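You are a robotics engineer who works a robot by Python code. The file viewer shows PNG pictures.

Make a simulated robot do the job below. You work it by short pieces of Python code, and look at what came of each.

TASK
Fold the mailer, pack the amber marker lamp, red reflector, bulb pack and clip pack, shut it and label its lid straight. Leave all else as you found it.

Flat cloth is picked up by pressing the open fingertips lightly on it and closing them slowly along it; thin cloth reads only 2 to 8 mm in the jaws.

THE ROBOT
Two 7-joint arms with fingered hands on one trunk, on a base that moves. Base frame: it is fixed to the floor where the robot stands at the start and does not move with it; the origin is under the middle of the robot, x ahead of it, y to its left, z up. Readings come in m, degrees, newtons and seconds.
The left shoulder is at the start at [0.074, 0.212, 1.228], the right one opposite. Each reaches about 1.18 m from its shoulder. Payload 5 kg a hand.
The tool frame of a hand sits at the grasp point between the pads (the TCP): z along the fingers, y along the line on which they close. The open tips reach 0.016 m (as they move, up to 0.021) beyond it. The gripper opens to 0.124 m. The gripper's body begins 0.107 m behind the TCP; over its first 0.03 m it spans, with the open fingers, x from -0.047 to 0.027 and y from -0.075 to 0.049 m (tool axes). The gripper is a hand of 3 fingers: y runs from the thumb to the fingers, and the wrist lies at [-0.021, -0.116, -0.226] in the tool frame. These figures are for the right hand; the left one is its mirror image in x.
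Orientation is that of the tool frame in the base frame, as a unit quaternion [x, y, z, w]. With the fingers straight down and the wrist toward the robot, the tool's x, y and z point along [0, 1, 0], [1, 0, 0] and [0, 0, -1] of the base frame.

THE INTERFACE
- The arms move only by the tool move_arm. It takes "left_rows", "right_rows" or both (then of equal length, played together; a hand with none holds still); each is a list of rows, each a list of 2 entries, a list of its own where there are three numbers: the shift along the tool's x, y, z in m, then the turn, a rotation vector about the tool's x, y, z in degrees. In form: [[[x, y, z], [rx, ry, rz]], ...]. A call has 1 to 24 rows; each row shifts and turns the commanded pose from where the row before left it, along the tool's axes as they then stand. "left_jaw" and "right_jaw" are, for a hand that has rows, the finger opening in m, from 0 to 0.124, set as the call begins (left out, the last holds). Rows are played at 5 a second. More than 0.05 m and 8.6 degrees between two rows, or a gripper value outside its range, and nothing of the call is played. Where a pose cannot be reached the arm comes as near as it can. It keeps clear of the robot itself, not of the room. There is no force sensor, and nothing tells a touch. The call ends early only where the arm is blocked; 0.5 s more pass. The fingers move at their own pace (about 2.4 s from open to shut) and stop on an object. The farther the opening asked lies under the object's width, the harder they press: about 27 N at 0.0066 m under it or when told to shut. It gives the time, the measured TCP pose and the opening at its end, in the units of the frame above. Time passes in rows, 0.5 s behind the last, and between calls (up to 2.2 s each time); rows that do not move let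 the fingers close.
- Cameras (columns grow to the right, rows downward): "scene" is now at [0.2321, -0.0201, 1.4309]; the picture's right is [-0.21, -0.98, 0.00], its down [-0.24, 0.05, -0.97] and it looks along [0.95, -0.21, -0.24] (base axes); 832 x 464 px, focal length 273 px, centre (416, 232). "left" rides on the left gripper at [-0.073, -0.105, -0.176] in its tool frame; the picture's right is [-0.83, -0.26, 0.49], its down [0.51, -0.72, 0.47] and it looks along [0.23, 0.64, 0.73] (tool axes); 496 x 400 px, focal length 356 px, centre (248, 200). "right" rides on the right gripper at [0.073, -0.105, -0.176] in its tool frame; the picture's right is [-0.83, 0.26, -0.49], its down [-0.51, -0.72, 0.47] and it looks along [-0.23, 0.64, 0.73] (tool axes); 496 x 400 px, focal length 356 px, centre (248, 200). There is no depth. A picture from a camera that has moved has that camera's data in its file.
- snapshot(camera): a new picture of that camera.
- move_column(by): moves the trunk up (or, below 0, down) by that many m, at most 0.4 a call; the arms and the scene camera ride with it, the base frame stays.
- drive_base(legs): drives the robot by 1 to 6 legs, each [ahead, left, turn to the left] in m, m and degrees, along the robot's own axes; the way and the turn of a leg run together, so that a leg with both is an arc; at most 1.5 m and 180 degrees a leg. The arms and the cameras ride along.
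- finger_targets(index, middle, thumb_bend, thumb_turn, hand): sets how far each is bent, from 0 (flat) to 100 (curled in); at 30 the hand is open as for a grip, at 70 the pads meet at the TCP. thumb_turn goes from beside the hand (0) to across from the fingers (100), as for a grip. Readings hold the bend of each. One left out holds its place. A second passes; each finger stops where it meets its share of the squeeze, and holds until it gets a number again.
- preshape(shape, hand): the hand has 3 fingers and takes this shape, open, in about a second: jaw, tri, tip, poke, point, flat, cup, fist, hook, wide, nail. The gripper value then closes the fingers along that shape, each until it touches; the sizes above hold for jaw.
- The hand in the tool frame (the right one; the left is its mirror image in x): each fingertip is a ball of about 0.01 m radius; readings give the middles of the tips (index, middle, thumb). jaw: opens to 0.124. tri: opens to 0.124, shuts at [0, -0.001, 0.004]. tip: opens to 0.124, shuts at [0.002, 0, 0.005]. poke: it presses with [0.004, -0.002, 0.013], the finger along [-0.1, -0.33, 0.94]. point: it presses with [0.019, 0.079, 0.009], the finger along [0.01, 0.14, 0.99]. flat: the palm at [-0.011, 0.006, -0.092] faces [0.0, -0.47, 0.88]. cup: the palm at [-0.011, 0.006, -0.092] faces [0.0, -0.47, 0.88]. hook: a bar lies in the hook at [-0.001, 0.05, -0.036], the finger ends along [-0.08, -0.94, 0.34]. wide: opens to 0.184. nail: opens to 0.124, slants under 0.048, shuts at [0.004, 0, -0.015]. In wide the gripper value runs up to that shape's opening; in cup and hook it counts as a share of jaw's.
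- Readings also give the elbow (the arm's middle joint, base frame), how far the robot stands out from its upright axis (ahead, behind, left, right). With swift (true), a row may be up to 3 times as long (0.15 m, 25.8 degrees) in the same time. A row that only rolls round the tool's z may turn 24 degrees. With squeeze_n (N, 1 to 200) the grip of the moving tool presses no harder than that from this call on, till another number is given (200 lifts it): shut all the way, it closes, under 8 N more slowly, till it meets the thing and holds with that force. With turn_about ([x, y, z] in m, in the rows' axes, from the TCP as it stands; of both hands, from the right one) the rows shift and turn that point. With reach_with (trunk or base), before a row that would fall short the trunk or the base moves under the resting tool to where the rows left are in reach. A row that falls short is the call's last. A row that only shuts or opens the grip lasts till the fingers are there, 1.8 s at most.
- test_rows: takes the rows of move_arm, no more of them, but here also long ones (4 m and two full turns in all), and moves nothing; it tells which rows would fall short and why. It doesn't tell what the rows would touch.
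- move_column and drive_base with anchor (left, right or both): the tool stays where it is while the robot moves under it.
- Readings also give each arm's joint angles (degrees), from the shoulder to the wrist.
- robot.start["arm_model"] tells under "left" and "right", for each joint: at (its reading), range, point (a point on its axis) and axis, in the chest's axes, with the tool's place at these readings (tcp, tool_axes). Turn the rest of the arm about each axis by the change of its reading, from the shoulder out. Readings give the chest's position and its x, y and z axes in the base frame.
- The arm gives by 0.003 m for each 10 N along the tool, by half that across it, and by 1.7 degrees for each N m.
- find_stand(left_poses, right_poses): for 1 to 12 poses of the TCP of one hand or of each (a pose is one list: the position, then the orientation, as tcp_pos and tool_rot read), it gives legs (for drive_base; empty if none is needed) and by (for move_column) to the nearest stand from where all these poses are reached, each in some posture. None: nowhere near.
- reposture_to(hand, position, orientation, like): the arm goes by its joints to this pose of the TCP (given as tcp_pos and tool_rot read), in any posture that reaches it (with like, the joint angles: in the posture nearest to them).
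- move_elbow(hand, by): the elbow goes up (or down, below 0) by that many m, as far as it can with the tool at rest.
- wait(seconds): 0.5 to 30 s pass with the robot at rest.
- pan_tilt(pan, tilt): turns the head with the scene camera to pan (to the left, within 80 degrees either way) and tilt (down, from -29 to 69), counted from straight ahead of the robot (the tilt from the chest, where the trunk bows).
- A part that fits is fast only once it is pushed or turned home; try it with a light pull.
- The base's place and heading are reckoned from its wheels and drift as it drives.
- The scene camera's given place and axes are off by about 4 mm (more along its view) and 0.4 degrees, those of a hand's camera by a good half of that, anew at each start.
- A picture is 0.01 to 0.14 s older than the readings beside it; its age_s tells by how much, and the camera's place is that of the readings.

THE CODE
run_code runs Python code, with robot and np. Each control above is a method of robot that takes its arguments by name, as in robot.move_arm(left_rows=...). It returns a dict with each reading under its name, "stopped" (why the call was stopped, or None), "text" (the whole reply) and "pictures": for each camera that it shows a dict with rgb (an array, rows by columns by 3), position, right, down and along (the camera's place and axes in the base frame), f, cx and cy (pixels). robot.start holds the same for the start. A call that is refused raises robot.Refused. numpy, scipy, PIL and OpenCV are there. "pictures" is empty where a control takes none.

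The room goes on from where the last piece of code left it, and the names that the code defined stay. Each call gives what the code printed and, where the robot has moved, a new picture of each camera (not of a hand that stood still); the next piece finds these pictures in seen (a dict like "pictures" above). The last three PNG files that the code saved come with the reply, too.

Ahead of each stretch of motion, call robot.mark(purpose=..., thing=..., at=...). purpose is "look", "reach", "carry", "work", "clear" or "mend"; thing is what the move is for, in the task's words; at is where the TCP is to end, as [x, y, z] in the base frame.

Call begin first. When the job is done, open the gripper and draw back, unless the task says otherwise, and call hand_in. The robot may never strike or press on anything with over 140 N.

Request:
begin()

```text
The code runs in /workdir/runs/start0.
time_s: 0.0
left_tcp_pos: [0.6814, -0.1278, 0.9619]
left_tool_rot: [0.707, 0.707, 0.0, -0.001]
left_width: 0.1236
left_shape: jaw
left_bend: [30.0, 30.0, 30.0, 97.0]
left_fingertips: [[-0.0085, 0.0708, 0.0043], [0.0164, 0.0712, 0.0049], [0.0, -0.072, 0.0022]]
left_joint angles: [70.3, -0.1, -43.3, 110.0, 3.8, -113.9, 44.8]
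left_elbow: [0.4142, 0.1877, 0.8909]
right_tcp_pos: [0.4538, -0.5001, 1.0422]
right_tool_rot: [0.707, 0.707, -0.001, 0.0]
right_width: 0.1236
right_shape: jaw
right_bend: [30.0, 30.0, 30.0, 97.0]
right_fingertips: [[0.0089, 0.0711, 0.0039], [-0.0158, 0.072, 0.0048], [0.0009, -0.072, 0.0019]]
right_joint angles: [35.0, 145.5, -43.2, 136.6, 34.0, -1.4, 92.9]
right_elbow: [0.0528, -0.5037, 1.6073]
trunk travel left (down, up): [-0.422, 0.141]
robot x, y, heading: [-0.0024, 0.0011, -0.0]
stands out: [0.777, 0.263, 0.291, 0.603]
chest position: [0.0565, 0.0009, 1.2388]
chest axes: [[0.8822, 0.0, -0.4708], [0.0, 1.0, 0.0], [0.4708, 0.0, 0.8822]]
head pan, tilt: [-12.3, 14.1]
at 0 s; pictures: scene, right, left
```

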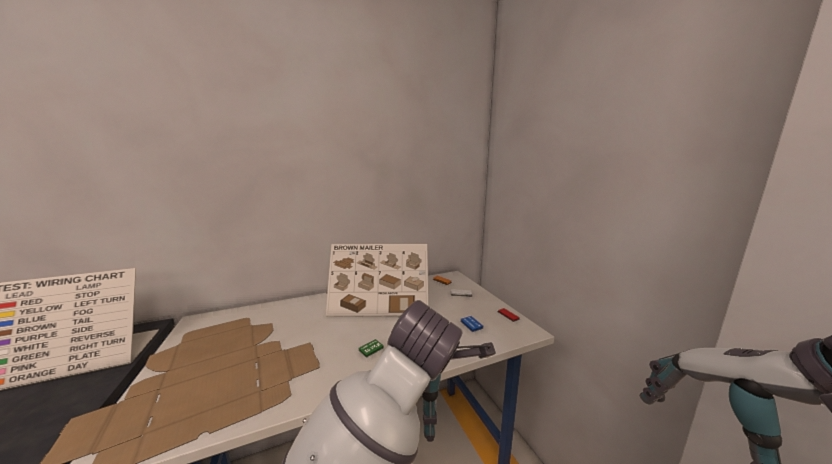

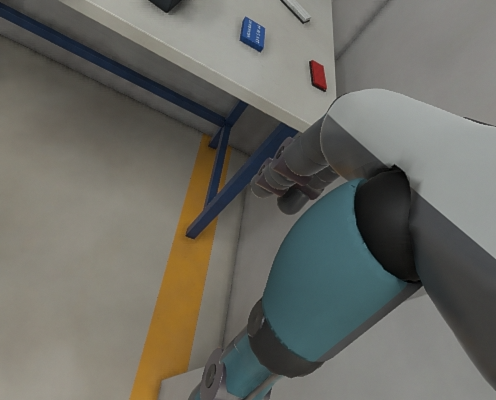

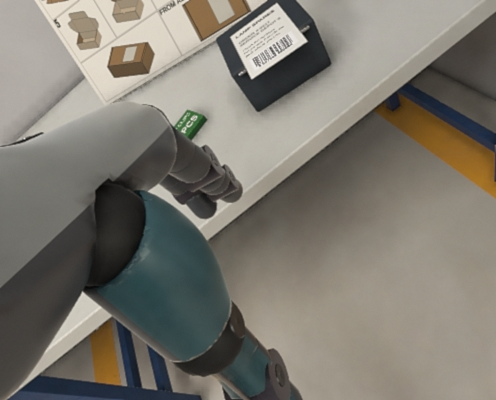

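```python
from PIL import Image
import json
st=robot.start
print(st.keys())
print(st['text'] if 'text' in st else '')
for k,p in st['pictures'].items():
    print(k,{a:(np.round(b,4).tolist() if a!='rgb' else b.shape) for a,b in p.items() if not isinstance(b,str)})
print(st['arm_model'])
im=Image.fromarray(st['pictures']['scene']['rgb'])
im.crop((300,220,560,380)).resize((1560,960),Image.LANCZOS).save('a.png')
im.crop((0,280,360,464)).resize((1440,736),Image.LANCZOS).save('b.png')
print([m for m in dir(robot) if not m.startswith('_')])
```

```text
dict_keys(['stopped', 'text', 'time_s', 'left_tcp_pos', 'left_tool_rot', 'left_width', 'left_shape', 'left_bend', 'left_fingertips', 'left_joint angles', 'left_elbow', 'right_tcp_pos', 'right_tool_rot', 'right_width', 'right_shape', 'right_bend', 'right_fingertips', 'right_joint angles', 'right_elbow', 'trunk travel left (down, up)', 'robot x, y, heading', 'stands out', 'chest position', 'chest axes', 'head pan, tilt', 'pictures', 'arm_model'])
time_s: 0.0
left_tcp_pos: [0.6814, -0.1278, 0.9619]
left_tool_rot: [0.707, 0.707, 0.0, -0.001]
left_width: 0.1236
left_shape: jaw
left_bend: [30.0, 30.0, 30.0, 97.0]
left_fingertips: [[-0.0085, 0.0708, 0.0043], [0.0164, 0.0712, 0.0049], [0.0, -0.072, 0.0022]]
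left_joint angles: [70.3, -0.1, -43.3, 110.0, 3.8, -113.9, 44.8]
left_elbow: [0.4142, 0.1877, 0.8909]
right_tcp_pos: [0.4538, -0.5001, 1.0422]
right_tool_rot: [0.707, 0.707, -0.001, 0.0]
right_width: 0.1236
right_shape: jaw
right_bend: [30.0, 30.0, 30.0, 97.0]
right_fingertips: [[0.0089, 0.0711, 0.0039], [-0.0158, 0.072, 0.0048], [0.0009, -0.072, 0.0019]]
right_joint angles: [35.0, 145.5, -43.2, 136.6, 34.0, -1.4, 92.9]
right_elbow: [0.0528, -0.5037, 1.6073]
trunk travel left (down, up): [-0.422, 0.141]
robot x, y, heading: [-0.0024, 0.0011, -0.0]
stands out: [0.777, 0.263, 0.291, 0.603]
chest position: [0.0565, 0.0009, 1.2388]
chest axes: [[0.8822, 0.0, -0.4708], [0.0, 1.0, 0.0], [0.4708, 0.0, 0.8822]]
head pan, tilt: [-12.3, 14.1]
scene {'position': [0.2321, -0.0201, 1.4309], 'right': [-0.2126, -0.9771, 0.0], 'down': [-0.2383, 0.0518, -0.9698], 'along': [0.9476, -0.2061, -0.2439], 'f': 273.3, 'cx': 416.0, 'cy': 232.0, 'age_s': 0.039, 'rgb': (464, 832, 3)}
right {'position': [0.349, -0.4284, 1.2182], 'right': [0.2608, -0.83, 0.4929], 'down': [-0.7215, -0.5068, -0.4717], 'along': [0.6414, -0.2327, -0.7311], 'f': 356.0, 'cx': 248.0, 'cy': 200.0, 'age_s': 0.029, 'rgb': (400, 496, 3)}
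left {'position': [0.5769, -0.2013, 1.1358], 'right': [-0.2617, -0.8299, -0.4929], 'down': [-0.722, 0.5072, -0.4707], 'along': [0.6405, 0.2326, -0.7318], 'f': 356.0, 'cx': 248.0, 'cy': 200.0, 'age_s': 0.049, 'rgb': (400, 496, 3)}
{'left': {'at': [70.29, -0.11, -43.35, 110.02, 3.81, -113.86, 44.79], 'range': [[-66.0, 170.0], [-23.0, 147.0], [-147.0, 147.0], [2.0, 144.0], [-164.0, 164.0], [-115.0, 115.0], [-172.0, 172.0]], 'point': [[0.02, 0.1279, 0.0], [0.02, 0.2117, 0.0], [0.1551, 0.2115, -0.0484], [0.4791, 0.1862, -0.1368], [0.5007, 0.0866, -0.0325], [0.4728, -0.1069, 0.1955], [0.5227, -0.1068, 0.1723]], 'axis': [[0.0, -1.0, 0.0], [0.3373, 0.0, 0.9414], [-0.9414, 0.0019, 0.3373], [-0.2328, -0.7272, -0.6458], [0.093, 0.6443, -0.7591], [-0.2966, -0.7098, -0.6389], [-0.9069, -0.0003, 0.4214]], 'slides': [False, False, False, False, False, False, False], 'tcp': [0.6811, -0.1281, 0.051], 'tool_axes': [[-0.0004, 1.0, 0.0], [0.8823, 0.0003, 0.4706], [0.4706, 0.0001, -0.8823]]}, 'right': {'at': [34.96, 145.46, -43.23, 136.58, 33.96, -1.38, 92.93], 'range': [[-66.0, 170.0], [-23.0, 147.0], [-147.0, 147.0], [2.0, 144.0], [-164.0, 164.0], [-115.0, 115.0], [-172.0, 172.0]], 'point': [[0.02, -0.128, 0.0], [0.02, -0.2117, 0.0], [-0.0477, -0.2931, 0.0969], [-0.1764, -0.5033, 0.3265], [-0.0386, -0.5286, 0.2861], [0.2335, -0.5213, 0.1593], [0.2834, -0.5213, 0.1362]], 'axis': [[0.0, -1.0, 0.0], [-0.8196, 0.0, -0.573], [-0.472, -0.567, 0.6751], [0.3246, 0.6002, 0.7311], [0.9062, 0.0241, -0.4221], [0.4206, 0.0512, 0.9058], [0.907, 0.0001, -0.4211]], 'slides': [False, False, False, False, False, False, False], 'tcp': [0.4419, -0.5, 0.0149], 'tool_axes': [[-0.0001, 1.0, 0.0], [0.8822, 0.0001, 0.4709], [0.4709, 0.0, -0.8822]]}}
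['Refused', 'start']
at 0 s; pictures: a.png, b.png
```

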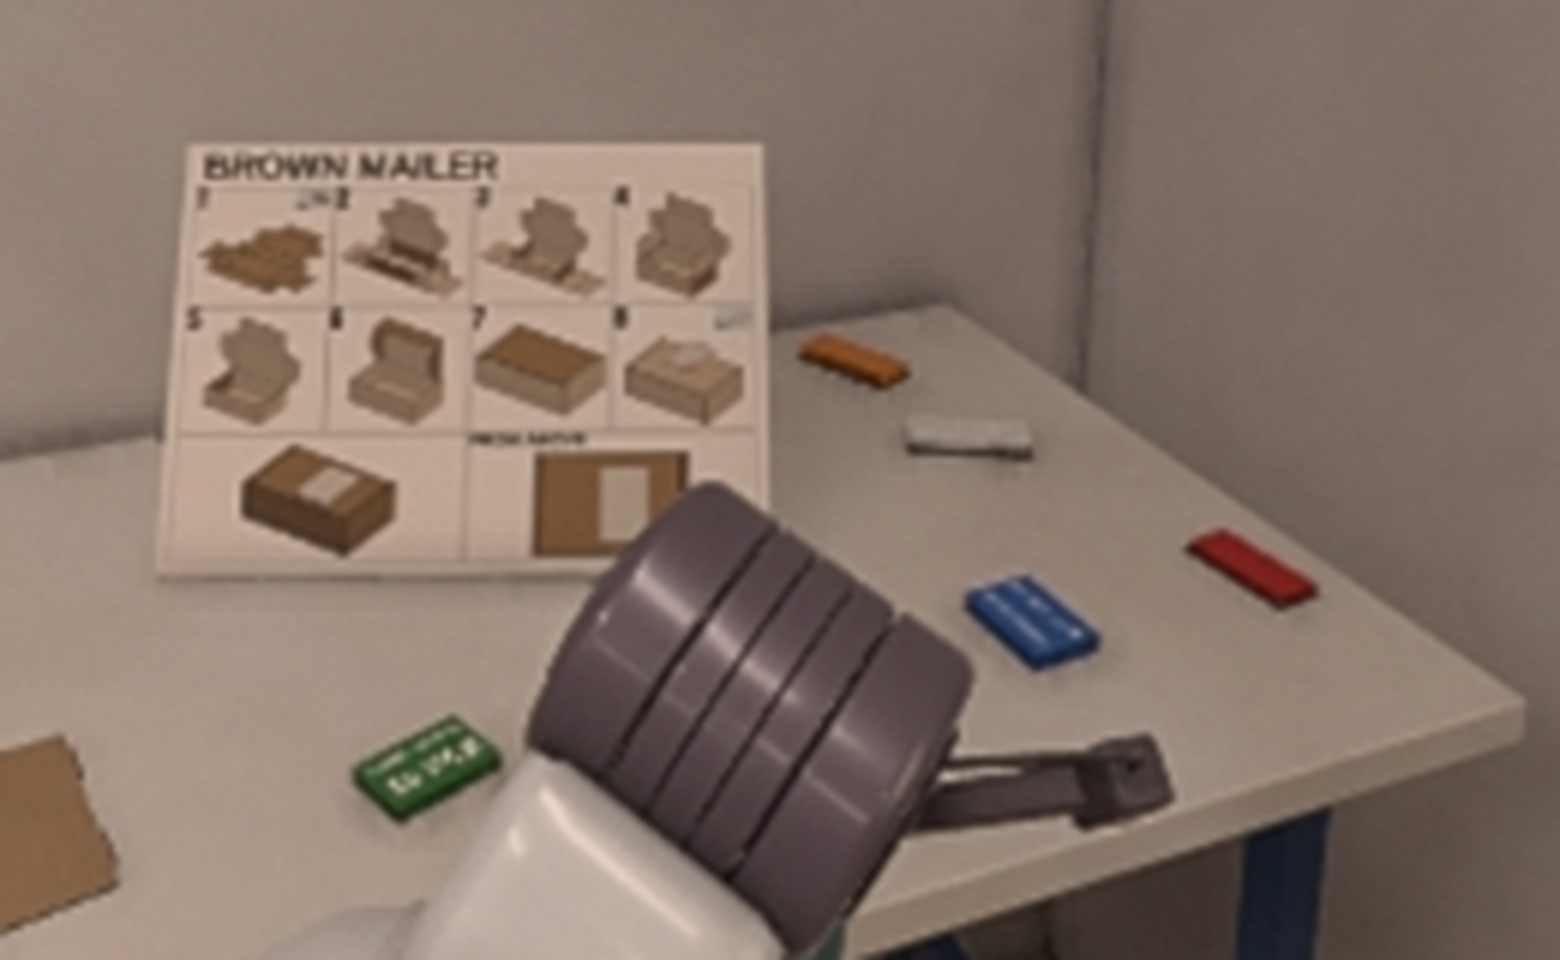

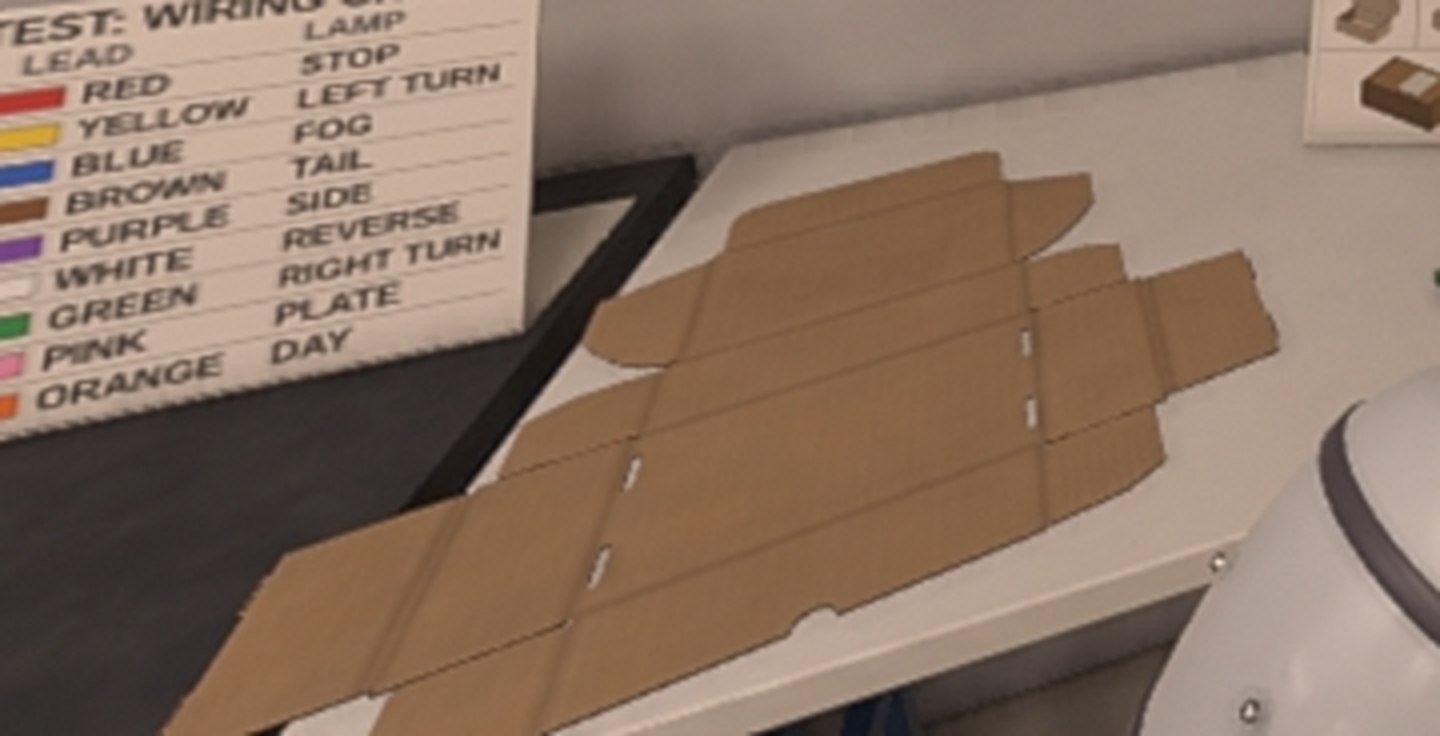

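```python
Image.fromarray(st['pictures']['left']['rgb']).resize((1488,1200),Image.LANCZOS).save('a.png')
robot.mark(purpose="look",thing="mailer",at=[0.6814,-0.1278,0.9619])
r=robot.pan_tilt(pan=28,tilt=38)
print(r['text'])
s=robot.snapshot(camera='scene')
print(s.keys(), s['pictures'].keys())
p=s['pictures']['scene']
print({a:b for a,b in p.items() if a!='rgb'})
P0=st['pictures']['scene']; P1=p
Image.fromarray(p['rgb']).resize((1664,928),Image.LANCZOS).save('b.png')
```

```text
time_s: 1.5
left_tcp_pos: [0.6814, -0.1278, 0.9619]
left_tool_rot: [0.707, 0.707, 0.0, -0.001]
left_width: 0.1236
left_shape: jaw
left_bend: [30.0, 30.0, 30.0, 97.0]
left_fingertips: [[-0.0085, 0.0708, 0.0043], [0.0164, 0.0712, 0.0049], [0.0, -0.072, 0.0022]]
left_joint angles: [70.3, -0.1, -43.3, 110.0, 3.8, -113.9, 44.8]
left_elbow: [0.4142, 0.1877, 0.8909]
right_tcp_pos: [0.4537, -0.5001, 1.0422]
right_tool_rot: [0.707, 0.707, -0.001, 0.0]
right_width: 0.1236
right_shape: jaw
right_bend: [30.0, 30.0, 30.0, 97.0]
right_fingertips: [[0.0089, 0.0711, 0.0039], [-0.0158, 0.072, 0.0048], [0.0009, -0.072, 0.0019]]
right_joint angles: [35.0, 145.5, -43.2, 136.6, 34.0, -1.4, 92.9]
right_elbow: [0.0528, -0.5037, 1.6073]
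trunk travel left (down, up): [-0.422, 0.141]
robot x, y, heading: [-0.0024, 0.0011, -0.0]
stands out: [0.777, 0.263, 0.291, 0.603]
chest position: [0.0565, 0.0009, 1.2388]
chest axes: [[0.8822, 0.0, -0.4708], [0.0, 1.0, 0.0], [0.4708, 0.0, 0.8822]]
head pan, tilt: [28.0, 38.0]
dict_keys(['stopped', 'text', 'taken', 'pictures']) dict_keys(['scene'])
{'position': array([0.2166, 0.041 , 1.3924]), 'right': array([ 0.47  , -0.8826,  0.    ]), 'down': array([-0.5437, -0.2895, -0.7878]), 'along': array([ 0.6953,  0.3703, -0.616 ]), 'f': 273.3, 'cx': 416.0, 'cy': 232.0, 'age_s': 0.048}
at 1 s; pictures: scene, a.png, b.png
```

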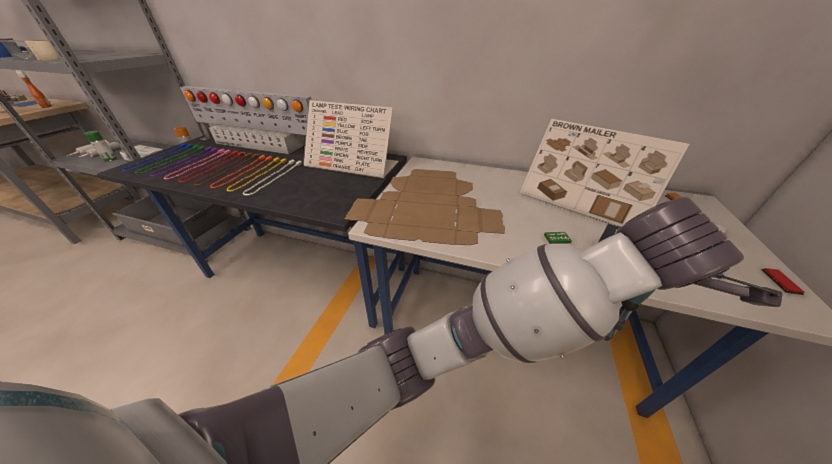

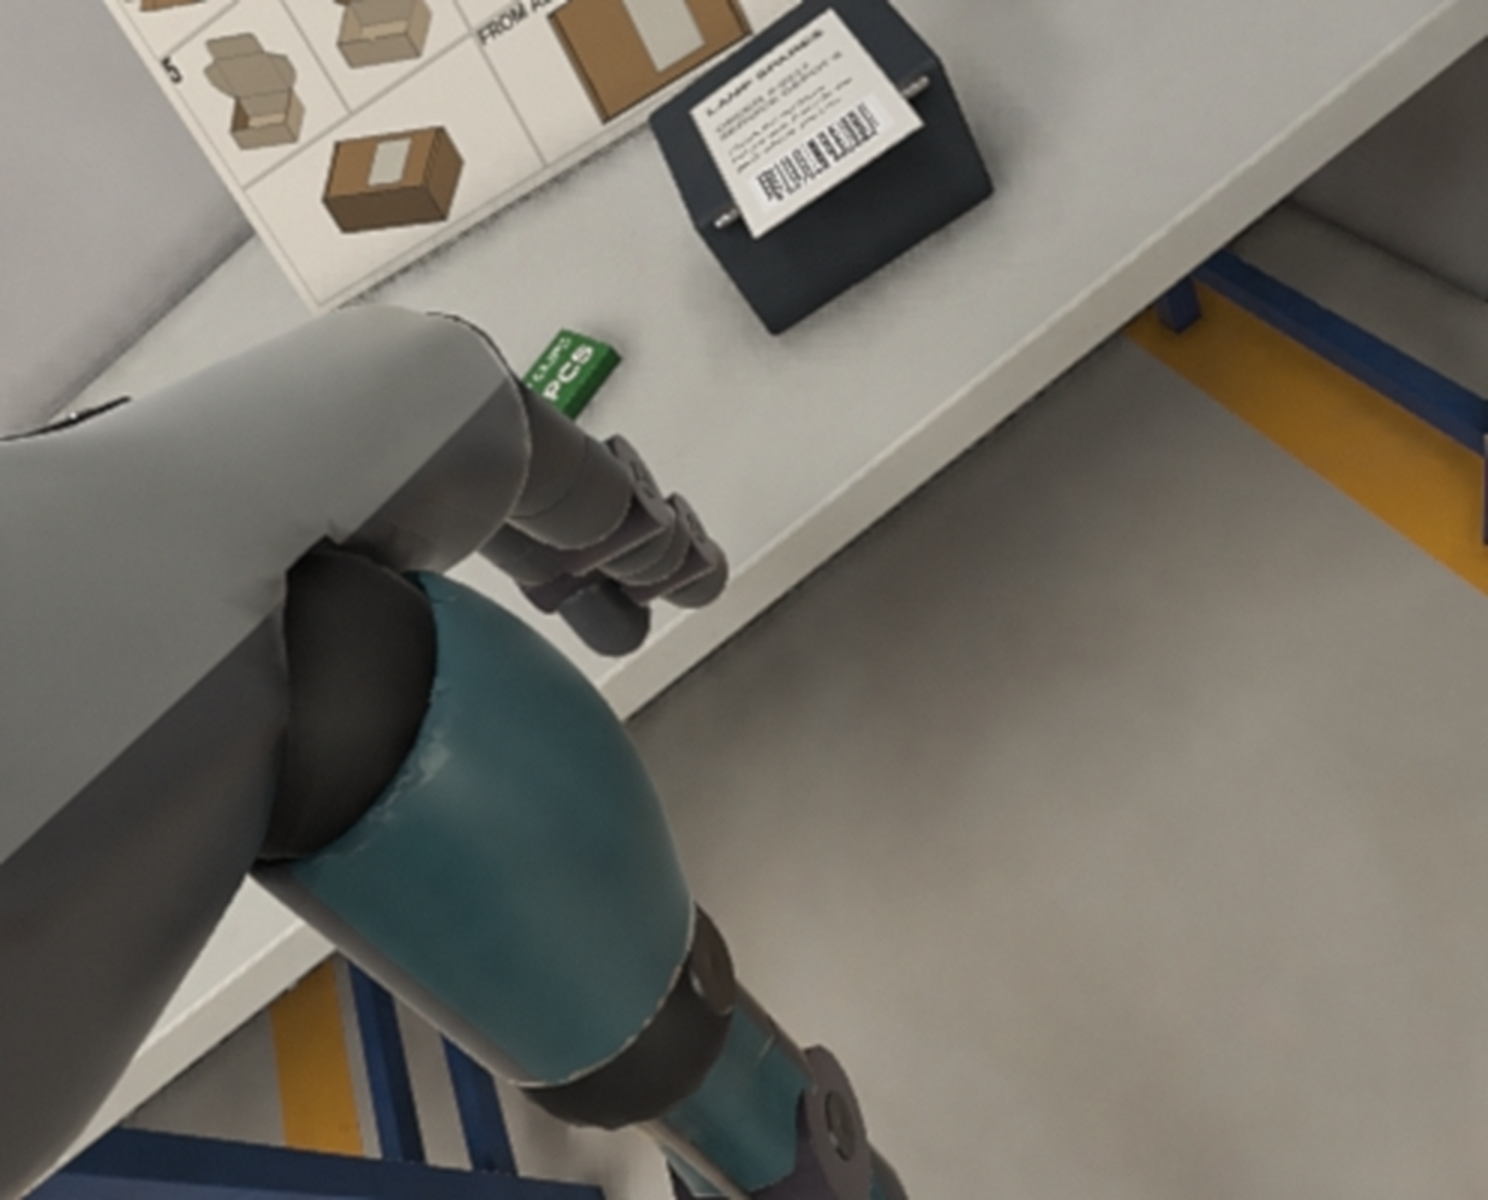

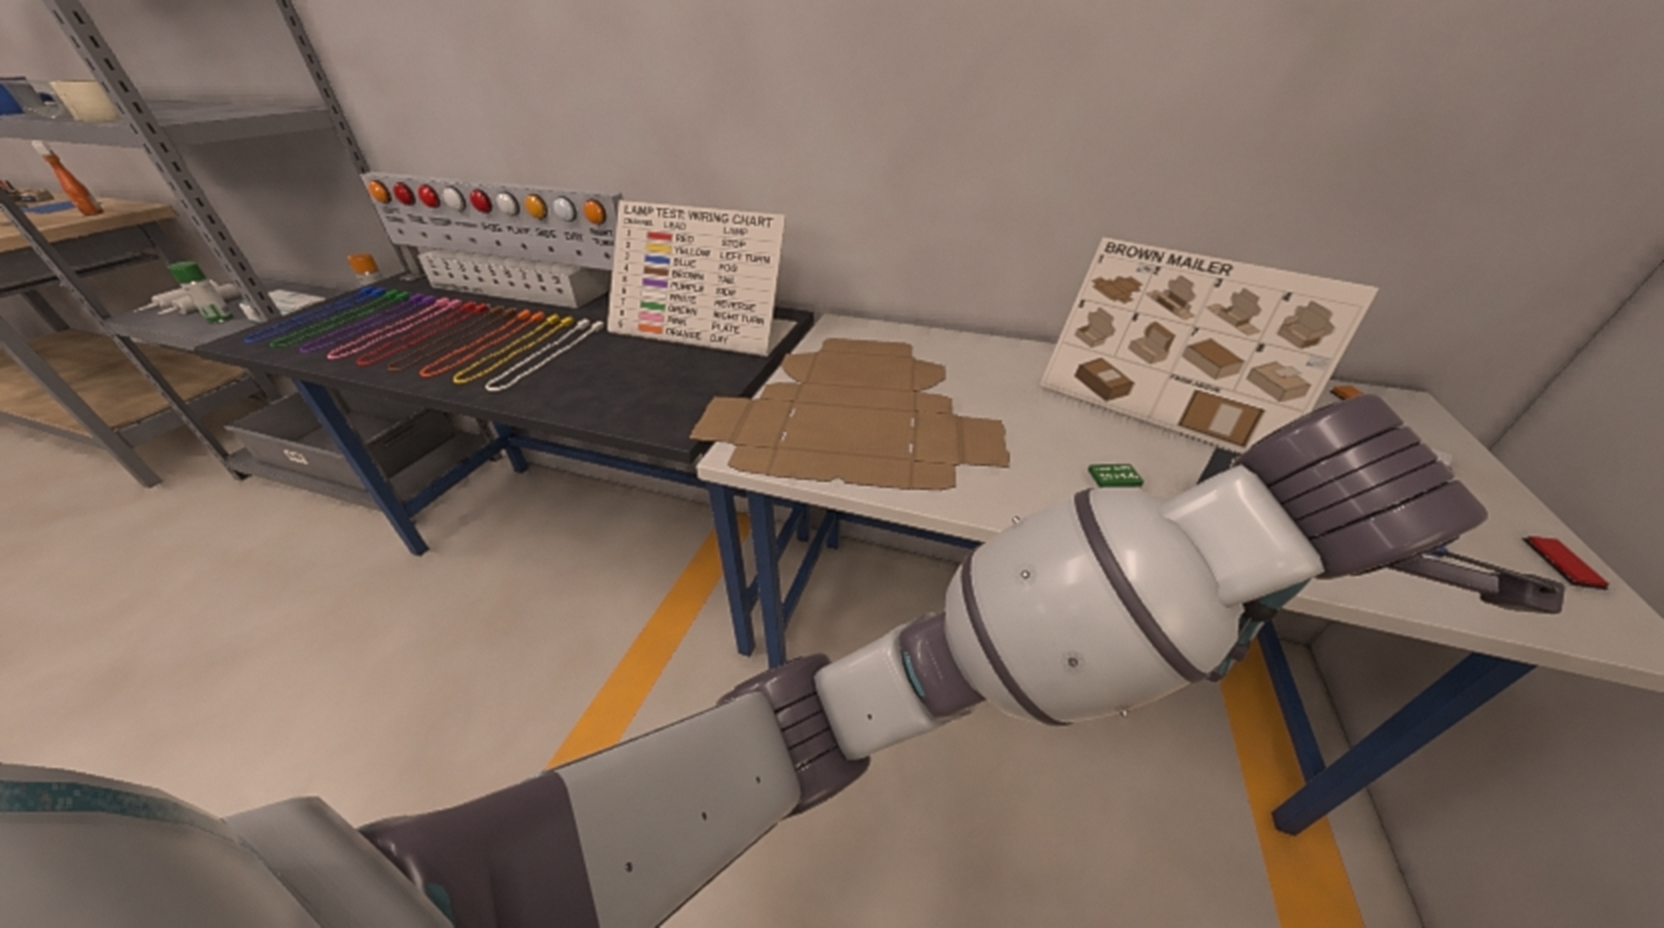

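```python
import cv2
from scipy.spatial.transform import Rotation as Rot
def ray(p,u,v):
    d=np.array(p['along'])+np.array(p['right'])*(u-p['cx'])/p['f']+np.array(p['down'])*(v-p['cy'])/p['f']
    return np.array(p['position']),d/np.linalg.norm(d)
def tri(*obs):
    A=np.zeros((3,3));b=np.zeros(3)
    rs=[ray(*o) for o in obs]
    for o,d in rs:
        M=np.eye(3)-np.outer(d,d);A+=M;b+=M@o
    x=np.linalg.solve(A,b)
    return x,[float(np.linalg.norm(np.cross(x-o,d))) for o,d in rs]
def onz(p,u,v,z):
    o,d=ray(p,u,v);return o+d*(z-o[2])/d[2]
def proj(p,X):
    X=np.asarray(X,float)-np.array(p['position'])
    z=X@np.array(p['along'])
    return np.stack([p['cx']+p['f']*(X@np.array(p['right']))/z,p['cy']+p['f']*(X@np.array(p['down']))/z],-1)
def ortho(p,z,x0,x1,y0,y1,res=0.001,grid=0.05):
    # up = +x, left=+y
    xs=np.arange(x1,x0,-res);ys=np.arange(y1,y0,-res)
    X,Y=np.meshgrid(xs,ys,indexing='ij')
    uv=proj(p,np.stack([X,Y,np.full_like(X,z)],-1)).astype(np.float32)
    im=cv2.remap(np.ascontiguousarray(p['rgb']),uv[...,0]-0.5,uv[...,1]-0.5,cv2.INTER_CUBIC)
    if grid:
        for x in np.arange(np.ceil(x0/grid)*grid,x1,grid):
            r=int(round((x1-x)/res));cv2.line(im,(0,r),(12,r),(255,255,0),1);cv2.putText(im,'%.2f'%x,(14,r+4),0,0.4,(255,255,0),1)
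            for y in np.arange(np.ceil(y0/grid)*grid,y1,grid):
                c=int(round((y1-y)/res));cv2.circle(im,(c,r),1,(0,255,255),-1)
        for y in np.arange(np.ceil(y0/grid)*grid,y1,grid):
            c=int(round((y1-y)/res));cv2.line(im,(c,0),(c,12),(255,255,0),1);cv2.putText(im,'%.2f'%y,(c-14,24),0,0.4,(255,255,0),1)
    return im
def save(a,n): Image.fromarray(a).save(n)
def crop(p,x0,y0,x1,y1,k,n):
    Image.fromarray(p['rgb']).crop((x0,y0,x1,y1)).resize(((x1-x0)*k,(y1-y0)*k),Image.BICUBIC).save(n)
PL0=st['pictures']['left'];PR0=st['pictures']['right']
print('red',tri((P0,508.7,314),(PR0,318,75)))
print('blue',tri((P0,472,323),(PR0,253,33)))
print('green corner',tri((P0,300+455/6,220+717/6),(PL0,565/3,331/3)))
print('card corner',tri((P0,300+157/6,220+578/6),(PL0,318/3,308/3),(P1,1041/2,385/2)))
print('table corner',tri((P0,300+1522/6,220+698/6),(PR0,336,96)))
crop(PR0,100,0,400,200,5,'a.png')
```

```text
red (array([ 1.14263313, -0.61124845,  0.82513066]), [1.2005548599290996e-05, 1.2005548599346466e-05])
blue (array([ 1.10789398, -0.43333466,  0.82958073]), [0.0005398788419073363, 0.0005398788419074473])
green corner (array([ 1.0806466 , -0.06012077,  0.82924564]), [0.0017849432415072237, 0.0017849432415071409])
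card corner (array([1.29855681, 0.1260963 , 0.82154762]), [0.004051801017619745, 0.0030108409339481778, 0.001047158765267184])
table corner (array([ 0.84777419, -0.58029107,  0.94482209]), [0.016828787949488846, 0.016828787949488805])
at 1 s; pictures: a.png
```

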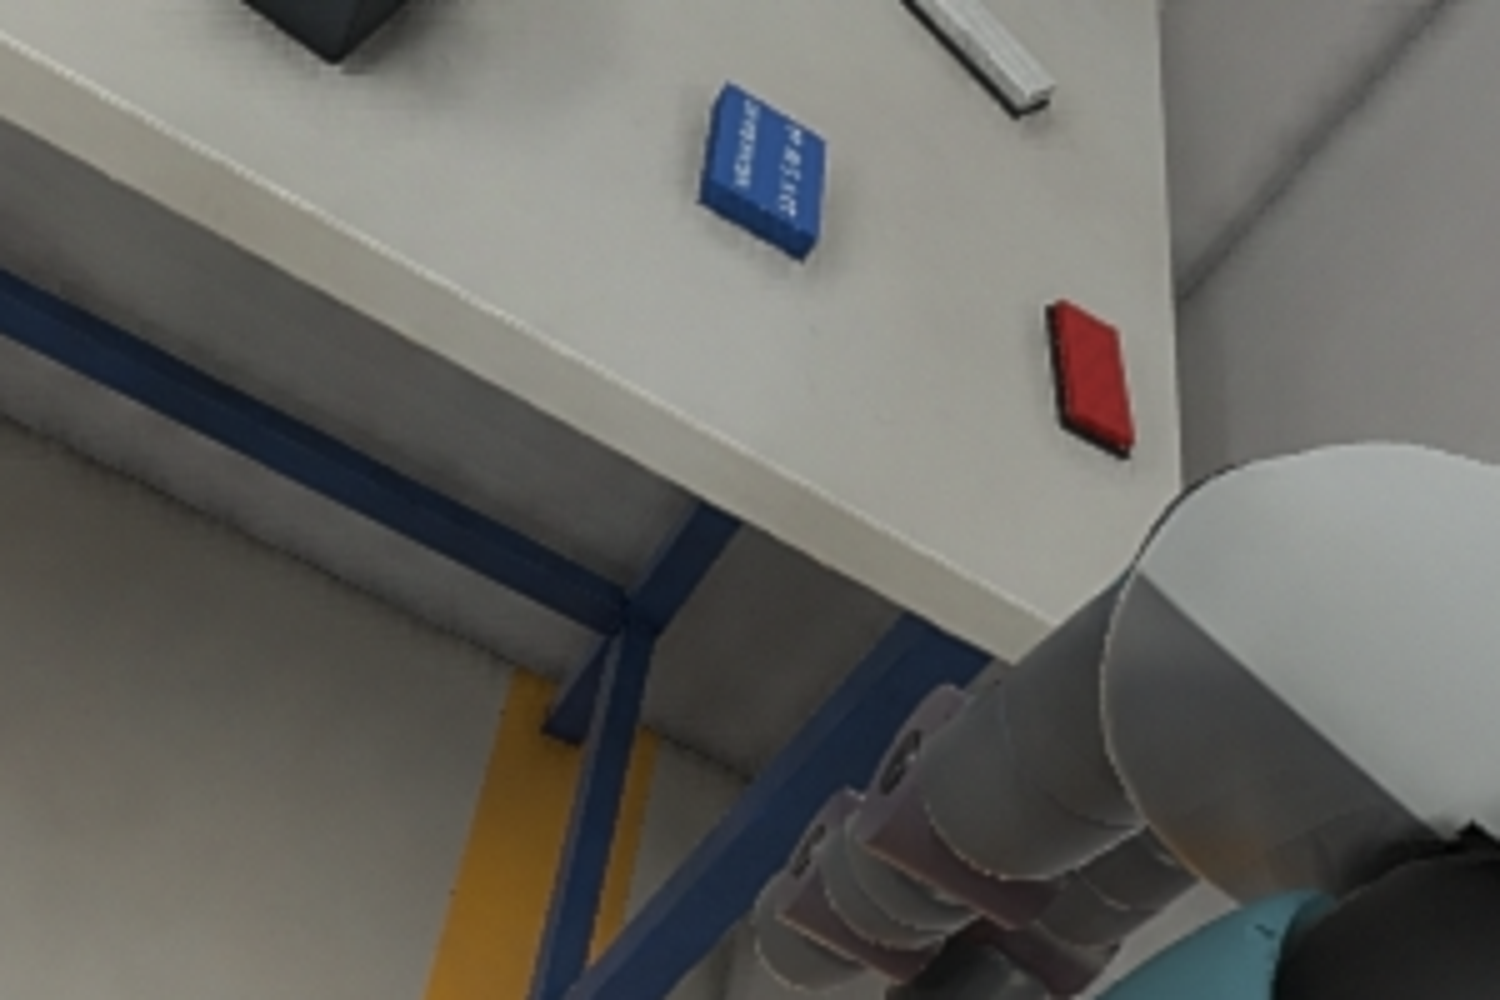

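```python
ZT=0.815
save(ortho(P1,ZT,0.8,1.7,-0.2,0.9,res=0.001),'a.png')
save(ortho(P0,ZT,0.8,1.7,-0.8,0.9,res=0.0012),'b.png')
crop(P1,335,160,515,255,9,'c.png')
```

```text
at 1 s; pictures: a.png, b.png, c.png
```

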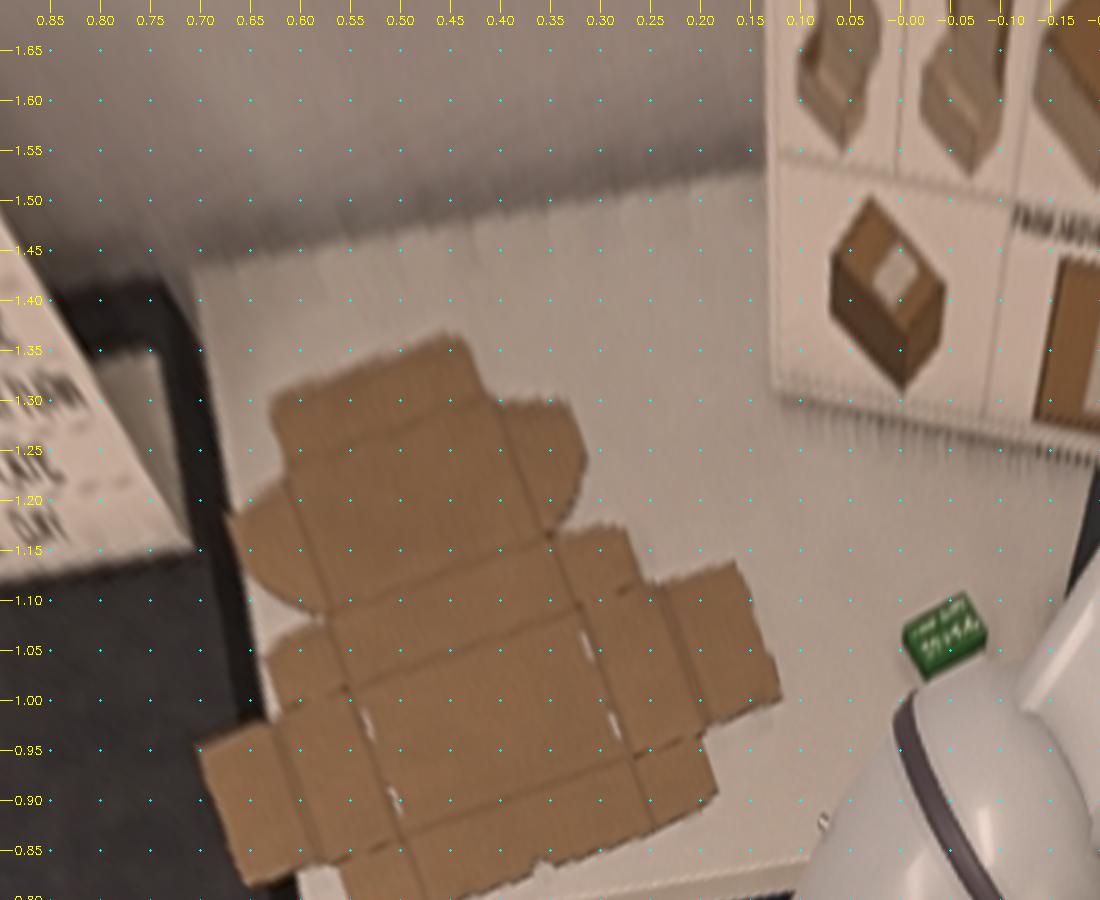

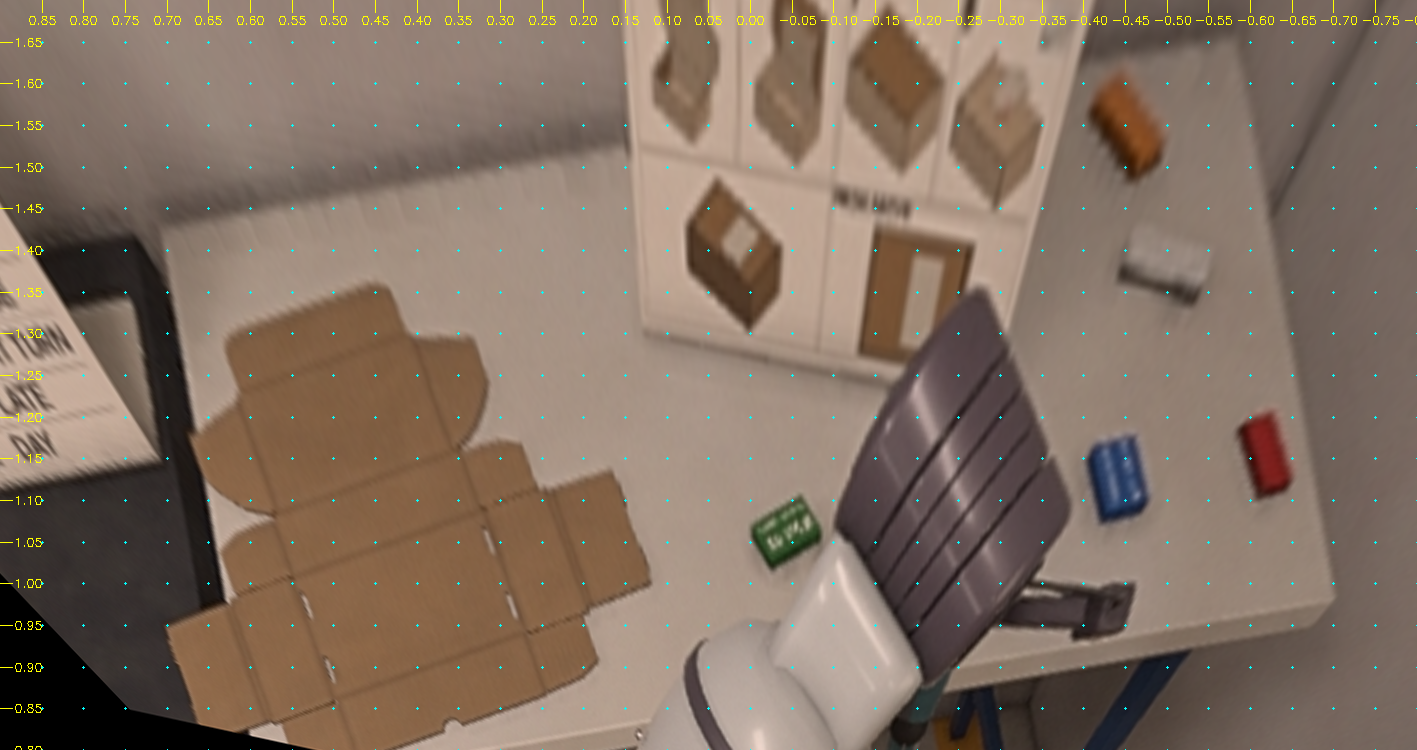

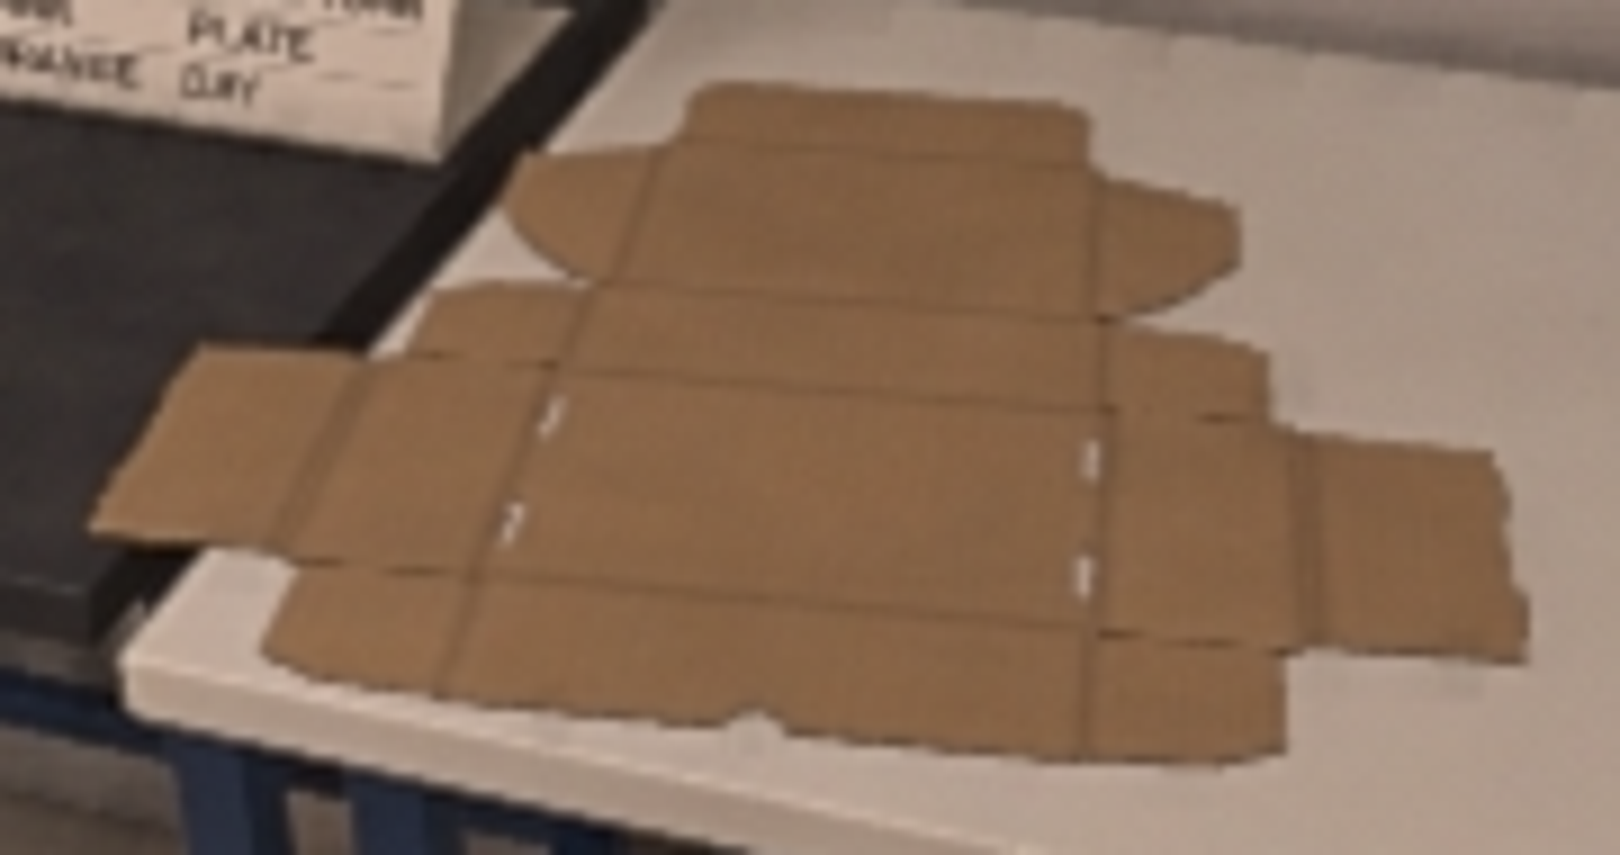

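```python
from scipy.optimize import least_squares
AM=st['arm_model']
def chestT(r):
    return np.array(r['chest position']),np.array(r['chest axes']).T
def fk(hand,q,ch):
    m=AM[hand];R=np.eye(3);t=np.zeros(3);pts=[]
    for i in range(7):
        a=np.array(m['axis'][i]);a/=np.linalg.norm(a);p=np.array(m['point'][i])
        pts.append(R@p+t)
        Ri=Rot.from_rotvec(a*np.radians(q[i]-m['at'][i])).as_matrix()
        t=R@(p-Ri@p)+t;R=R@Ri
    tcp=R@np.array(m['tcp'])+t;A=R@np.array(m['tool_axes']).T
    c,C=ch
    return C@tcp+c,C@A,np.array(pts)@C.T+c
ch0=chestT(st)
for h in ['left','right']:
    p,A,pts=fk(h,st[h+'_joint angles'],ch0);print(h,p.round(4),A.round(3),pts.round(3),sep='\n')
def ik(hand,p,A,ch,q0,w=0.0005,qref=None):
    m=AM[hand];lo,hi=np.array(m['range']).T
    qref=np.array(q0 if qref is None else qref,float)
    def f(q):
        P,B,_=fk(hand,q,ch)
        return np.r_[(P-p)*10,Rot.from_matrix(B@A.T).as_rotvec()*2,w*np.radians(q-qref)]
    s=least_squares(f,np.clip(q0,lo+1,hi-1),bounds=(lo,hi))
    return s.x,np.linalg.norm(s.fun[:6])
def Rz(d): return Rot.from_euler('z',d,degrees=True).as_matrix()
def Ry(d): return Rot.from_euler('y',d,degrees=True).as_matrix()
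def Rx(d): return Rot.from_euler('x',d,degrees=True).as_matrix()
DOWN=np.array([[0,1,0],[1,0,0],[0,0,-1.]]).T
rng=np.random.default_rng(0)
def allik(hand,p,A,ch,n=30):
    lo,hi=np.array(AM[hand]['range']).T;out=[]
    for i in range(n):
        q,e=ik(hand,np.array(p),A,ch,rng.uniform(lo,hi))
        if e<2e-3: out.append((q,fk(hand,q,ch)[2][3]))
    out.sort(key=lambda x:x[1][2]);return out
np.set_printoptions(suppress=True,linewidth=160)
for h,p,A in [('left',[0.62,0.15,0.85],Rz(-30)@DOWN),('right',[0.62,-0.15,0.85],Rz(30)@DOWN)]:
    for q,e in allik(h,p,A,ch0,24): print(h,q.round(0),e.round(2))
```

```text
left
[ 0.6817 -0.1267  0.9632]
[[-0.002  1.    -0.001]
 [ 1.     0.002  0.   ]
 [ 0.    -0.001 -1.   ]]
[[ 0.074  0.129  1.229]
 [ 0.074  0.213  1.229]
 [ 0.171  0.212  1.123]
 [ 0.415  0.187  0.893]
 [ 0.483  0.088  0.974]
 [ 0.566 -0.106  1.189]
 [ 0.599 -0.106  1.145]]
right
[ 0.4535 -0.499   1.0444]
[[-0.     1.     0.001]
 [ 1.     0.    -0.001]
 [-0.001  0.001 -1.   ]]
[[ 0.074 -0.127  1.229]
 [ 0.074 -0.211  1.229]
 [ 0.06  -0.292  1.347]
 [ 0.054 -0.502  1.61 ]
 [ 0.157 -0.527  1.51 ]
 [ 0.337 -0.52   1.27 ]
 [ 0.371 -0.52   1.226]]
left [  40.   -0.    2.  126.   19. -105.  -22.] [0.21 0.21 0.77]
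left [  40.   -2.    3.  126.   17. -106.  -24.] [0.21 0.2  0.77]
left [  40.   -4.    4.  126. -164.  106.  154.] [0.21 0.18 0.77]
left [  41.   14.   -6.  126. -152.   99.  172.] [0.21 0.32 0.78]
left [  46.   33.  -21.  126. -142.   87. -170.] [0.23 0.46 0.85]
left [ 48.  37. -24. 126.  40. -85.  13.] [0.24 0.49 0.87]
left [  68.   55.  -53.  126. -134.   68. -148.] [0.28 0.59 1.02]
left [ 69.  55. -54. 126.  46. -67.  32.] [0.28 0.59 1.02]
left [ 75.  58. -61. 126.  47. -64.  36.] [0.29 0.6  1.05]
left [  91.   60.  -80.  126. -133.   57. -137.] [0.31 0.61 1.11]
left [ 118.   59. -112.  126. -135.   47. -124.] [0.35 0.61 1.22]
left [ -53.  123.   57.  126. -136.   43. -118.] [0.36 0.59 1.26]
left [-27. 147.  20. 126.  15. -26. 112.] [0.43 0.46 1.44]
right [  41.   -4.    5.  126. -164.  106.  154.] [ 0.21 -0.18  0.77]
right [  41.   -4.    5.  126. -164.  106.  154.] [ 0.21 -0.18  0.77]
right [  56.   48.  -37.  126. -136.   76. -157.] [ 0.26 -0.55  0.94]
right [ 83.  60. -71. 126.  47. -60.  39.] [ 0.3  -0.61  1.08]
right [ 87.  60. -75. 126.  47. -59.  41.] [ 0.31 -0.61  1.1 ]
right [ 88.  60. -77. 126.  47. -58.  42.] [ 0.31 -0.61  1.1 ]
right [ 99.  61. -89. 126.  47. -54.  46.] [ 0.32 -0.61  1.14]
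right [ 112.   60. -105.  126.   46.  -49.   53.] [ 0.34 -0.61  1.19]
right [-66. 120.  73. 126.  46. -48.  53.] [ 0.34 -0.61  1.2 ]
right [ 119.   59. -113.  126. -135.   46. -124.] [ 0.35 -0.6   1.22]
right [ 127.   57. -122.  126.   44.  -43.   61.] [ 0.36 -0.59  1.25]
right [-41. 129.  42. 126.  39. -36.  73.] [ 0.38 -0.57  1.32]
right [-39. 131.  39. 126.  37. -35.  76.] [ 0.39 -0.56  1.33]
right [ 146.   45. -147.  126. -147.   32.  -96.] [ 0.4  -0.54  1.36]
right [-27. 147.  20. 126.  14. -26. 112.] [ 0.43 -0.46  1.44]
at 1 s; pictures: none, as the robot has not moved
```

```python
from scipy.spatial.transform import Slerp
def quat(A): return Rot.from_matrix(A).as_quat().tolist()
def meas(r,h): return np.array(r[h+'_tcp_pos']),Rot.from_quat(r[h+'_tool_rot']).as_matrix()
CMD={h:meas(st,h) for h in ['left','right']}
LAST=r
def torows(start,poses):
    p,A=start;rows=[]
    for q,B in poses:
        q=np.asarray(q,float)
        rows.append([(A.T@(q-p)).tolist(),np.degrees(Rot.from_matrix(A.T@B).as_rotvec()).tolist()])
        p,A=q,B
    return rows
def interp(a,b,n):
    rv=Rot.from_matrix(a[1].T@b[1]).as_rotvec()
    return [(a[0]+(np.asarray(b[0])-a[0])*k/n,a[1]@Rot.from_rotvec(rv*k/n).as_matrix()) for k in range(1,n+1)]
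def nsteps(a,b,dl=0.04,da=8):
    return max(1,int(np.ceil(np.linalg.norm(np.asarray(b[0])-a[0])/dl-1e-9)),int(np.ceil(np.degrees(Rot.from_matrix(a[1].T@b[1]).magnitude())/da-1e-9)))
def path(start,wps,dl=0.04,da=8):
    out=[];a=start
    for w in wps:
        b=(np.asarray(w[0],float),w[1]);out+=interp(a,b,nsteps(a,b,w[2] if len(w)>2 else dl,da));a=b
    return out
TL=(np.array([0.50,0.17,0.98]),Rz(-25)@DOWN);TR=(np.array([0.50,-0.17,0.98]),Rz(25)@DOWN)
t=robot.test_rows(left_rows=torows(CMD['left'],interp(CMD['left'],TL,10)),right_rows=torows(CMD['right'],interp(CMD['right'],TR,10)))
print({k:v for k,v in t.items() if k!='pictures'})
for h,T in [('left',TL),('right',TR)]:
    q,e=ik(h,T[0],T[1],ch0,np.array([70,58,-60,130,47,-60,38.]));print(q.round(0),e,fk(h,q,ch0)[2][3].round(2))
```

```text
{'stopped': None, 'text': 'left hand would fall short: row 9, 10 (row 9: joint 4 at its end (1 is at the shoulder); short by 0.018 m and 1.0 degrees; the last pose is in reach with the trunk moved by 0.1 m; with reach_with the robot looks for a place from which the rows are in reach)\nright hand would fall short: row 4, 5, 6, 7, 8, 10 (row 4: joint 4 at its end (1 is at the shoulder); short by 0.013 m and 1.0 degrees; the last pose is in reach with the trunk moved by 0.1 m; with reach_with the robot looks for a place from which the rows are in reach)\nleft fingertips at the last pose, as now bent (base frame): [[0.561, 0.132, 0.975], [0.571, 0.154, 0.974], [0.435, 0.2, 0.977]]\nright fingertips at the last pose, as now bent (base frame): [[0.56, -0.132, 0.977], [0.572, -0.154, 0.976], [0.435, -0.2, 0.978]]', 'left hand would fall short': 'row 9, 10 (row 9: joint 4 at its end (1 is at the shoulder); short by 0.018 m and 1.0 degrees; the last pose is in reach with the trunk moved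 by 0.1 m; with reach_with the robot looks for a place from which the rows are in reach)', 'right hand would fall short': 'row 4, 5, 6, 7, 8, 10 (row 4: joint 4 at its end (1 is at the shoulder); short by 0.013 m and 1.0 degrees; the last pose is in reach with the trunk moved by 0.1 m; with reach_with the robot looks for a place from which the rows are in reach)', 'left fingertips at the last pose, as now bent (base frame)': [[0.561, 0.132, 0.975], [0.571, 0.154, 0.974], [0.435, 0.2, 0.977]], 'right fingertips at the last pose, as now bent (base frame)': [[0.56, -0.132, 0.977], [0.572, -0.154, 0.976], [0.435, -0.2, 0.978]]}
[111.  71. -86. 144.  61. -67.  53.] 0.14590735384415562 [0.26 0.65 1.21]
[ 165.   59. -147.  144.   57.  -44.   69.] 0.14497227475327998 [ 0.27 -0.61  1.4 ]
at 1 s; pictures: scene
```

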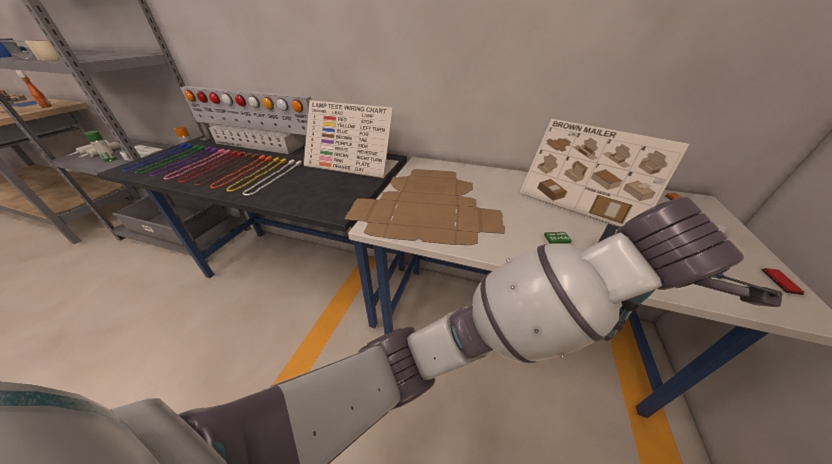

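```python
def brief(r):
    print('t',r['time_s'],'stopped',r['stopped'])
    for h in ['left','right']:
        print(h,r[h+'_tcp_pos'],'w',r[h+'_width'],r[h+'_shape'],'q',r[h+'_joint angles'],'elb',r[h+'_elbow'])
TL=(np.array([0.59,0.19,0.98]),Rz(-25)@DOWN);TR=(np.array([0.59,-0.19,0.98]),Rz(25)@DOWN)
mid=(np.array([0.57,-0.38,1.01]),Rz(10)@DOWN)
lp=interp(CMD['left'],TL,9);rp=interp(CMD['right'],mid,4)+interp(mid,TR,5)
t=robot.test_rows(left_rows=torows(CMD['left'],lp),right_rows=torows(CMD['right'],rp))
print(t['text'])
if 'would fall short' not in t['text']:
    robot.mark(purpose="reach",thing="mailer",at=TL[0].tolist())
    r=robot.move_arm(left_rows=torows(CMD['left'],lp),right_rows=torows(CMD['right'],rp))
    CMD['left']=TL;CMD['right']=TR
    print(r['text']);LAST=r
```

```text
every row is in reach
left fingertips at the last pose, as now bent (base frame): [[0.651, 0.151, 0.975], [0.661, 0.174, 0.974], [0.525, 0.22, 0.977]]
right fingertips at the last pose, as now bent (base frame): [[0.65, -0.152, 0.977], [0.662, -0.174, 0.976], [0.525, -0.22, 0.979]]
time_s: 4.4
left_tcp_pos: [0.5905, 0.1871, 0.9786]
left_tool_rot: [0.843, 0.538, 0.001, 0.0]
left_width: 0.1235
left_shape: jaw
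left_bend: [30.0, 30.0, 30.0, 97.0]
left_fingertips: [[-0.0085, 0.0708, 0.0043], [0.0166, 0.0722, 0.0058], [0.0, -0.072, 0.0022]]
left_joint angles: [57.1, 43.4, -18.7, 134.7, 50.9, -96.5, 24.5]
left_elbow: [0.2751, 0.5321, 0.9328]
right_tcp_pos: [0.5922, -0.1898, 0.98]
right_tool_rot: [0.536, 0.844, -0.001, -0.001]
right_width: 0.1237
right_shape: jaw
right_bend: [30.0, 30.0, 30.0, 97.0]
right_fingertips: [[0.0089, 0.0711, 0.0039], [-0.0158, 0.072, 0.0048], [0.0009, -0.072, 0.0019]]
right_joint angles: [-7.9, 134.4, 20.6, 134.4, 52.1, -28.1, 77.5]
right_elbow: [0.3045, -0.5421, 1.4848]
left joints allow a turn about the tool's z of: [220.0, -110.0]
right joints allow a turn about the tool's z of: [120.0, -20.0]
trunk travel left (down, up): [-0.422, 0.141]
robot x, y, heading: [-0.0024, 0.0011, -0.0]
stands out: [0.689, 0.263, 0.625, 0.639]
chest position: [0.0566, 0.0005, 1.2383]
chest axes: [[0.8819, 0.0002, -0.4715], [0.0, 1.0, 0.0004], [0.4715, -0.0003, 0.8819]]
head pan, tilt: [28.0, 38.0]
at 4 s; pictures: scene, right, left
```

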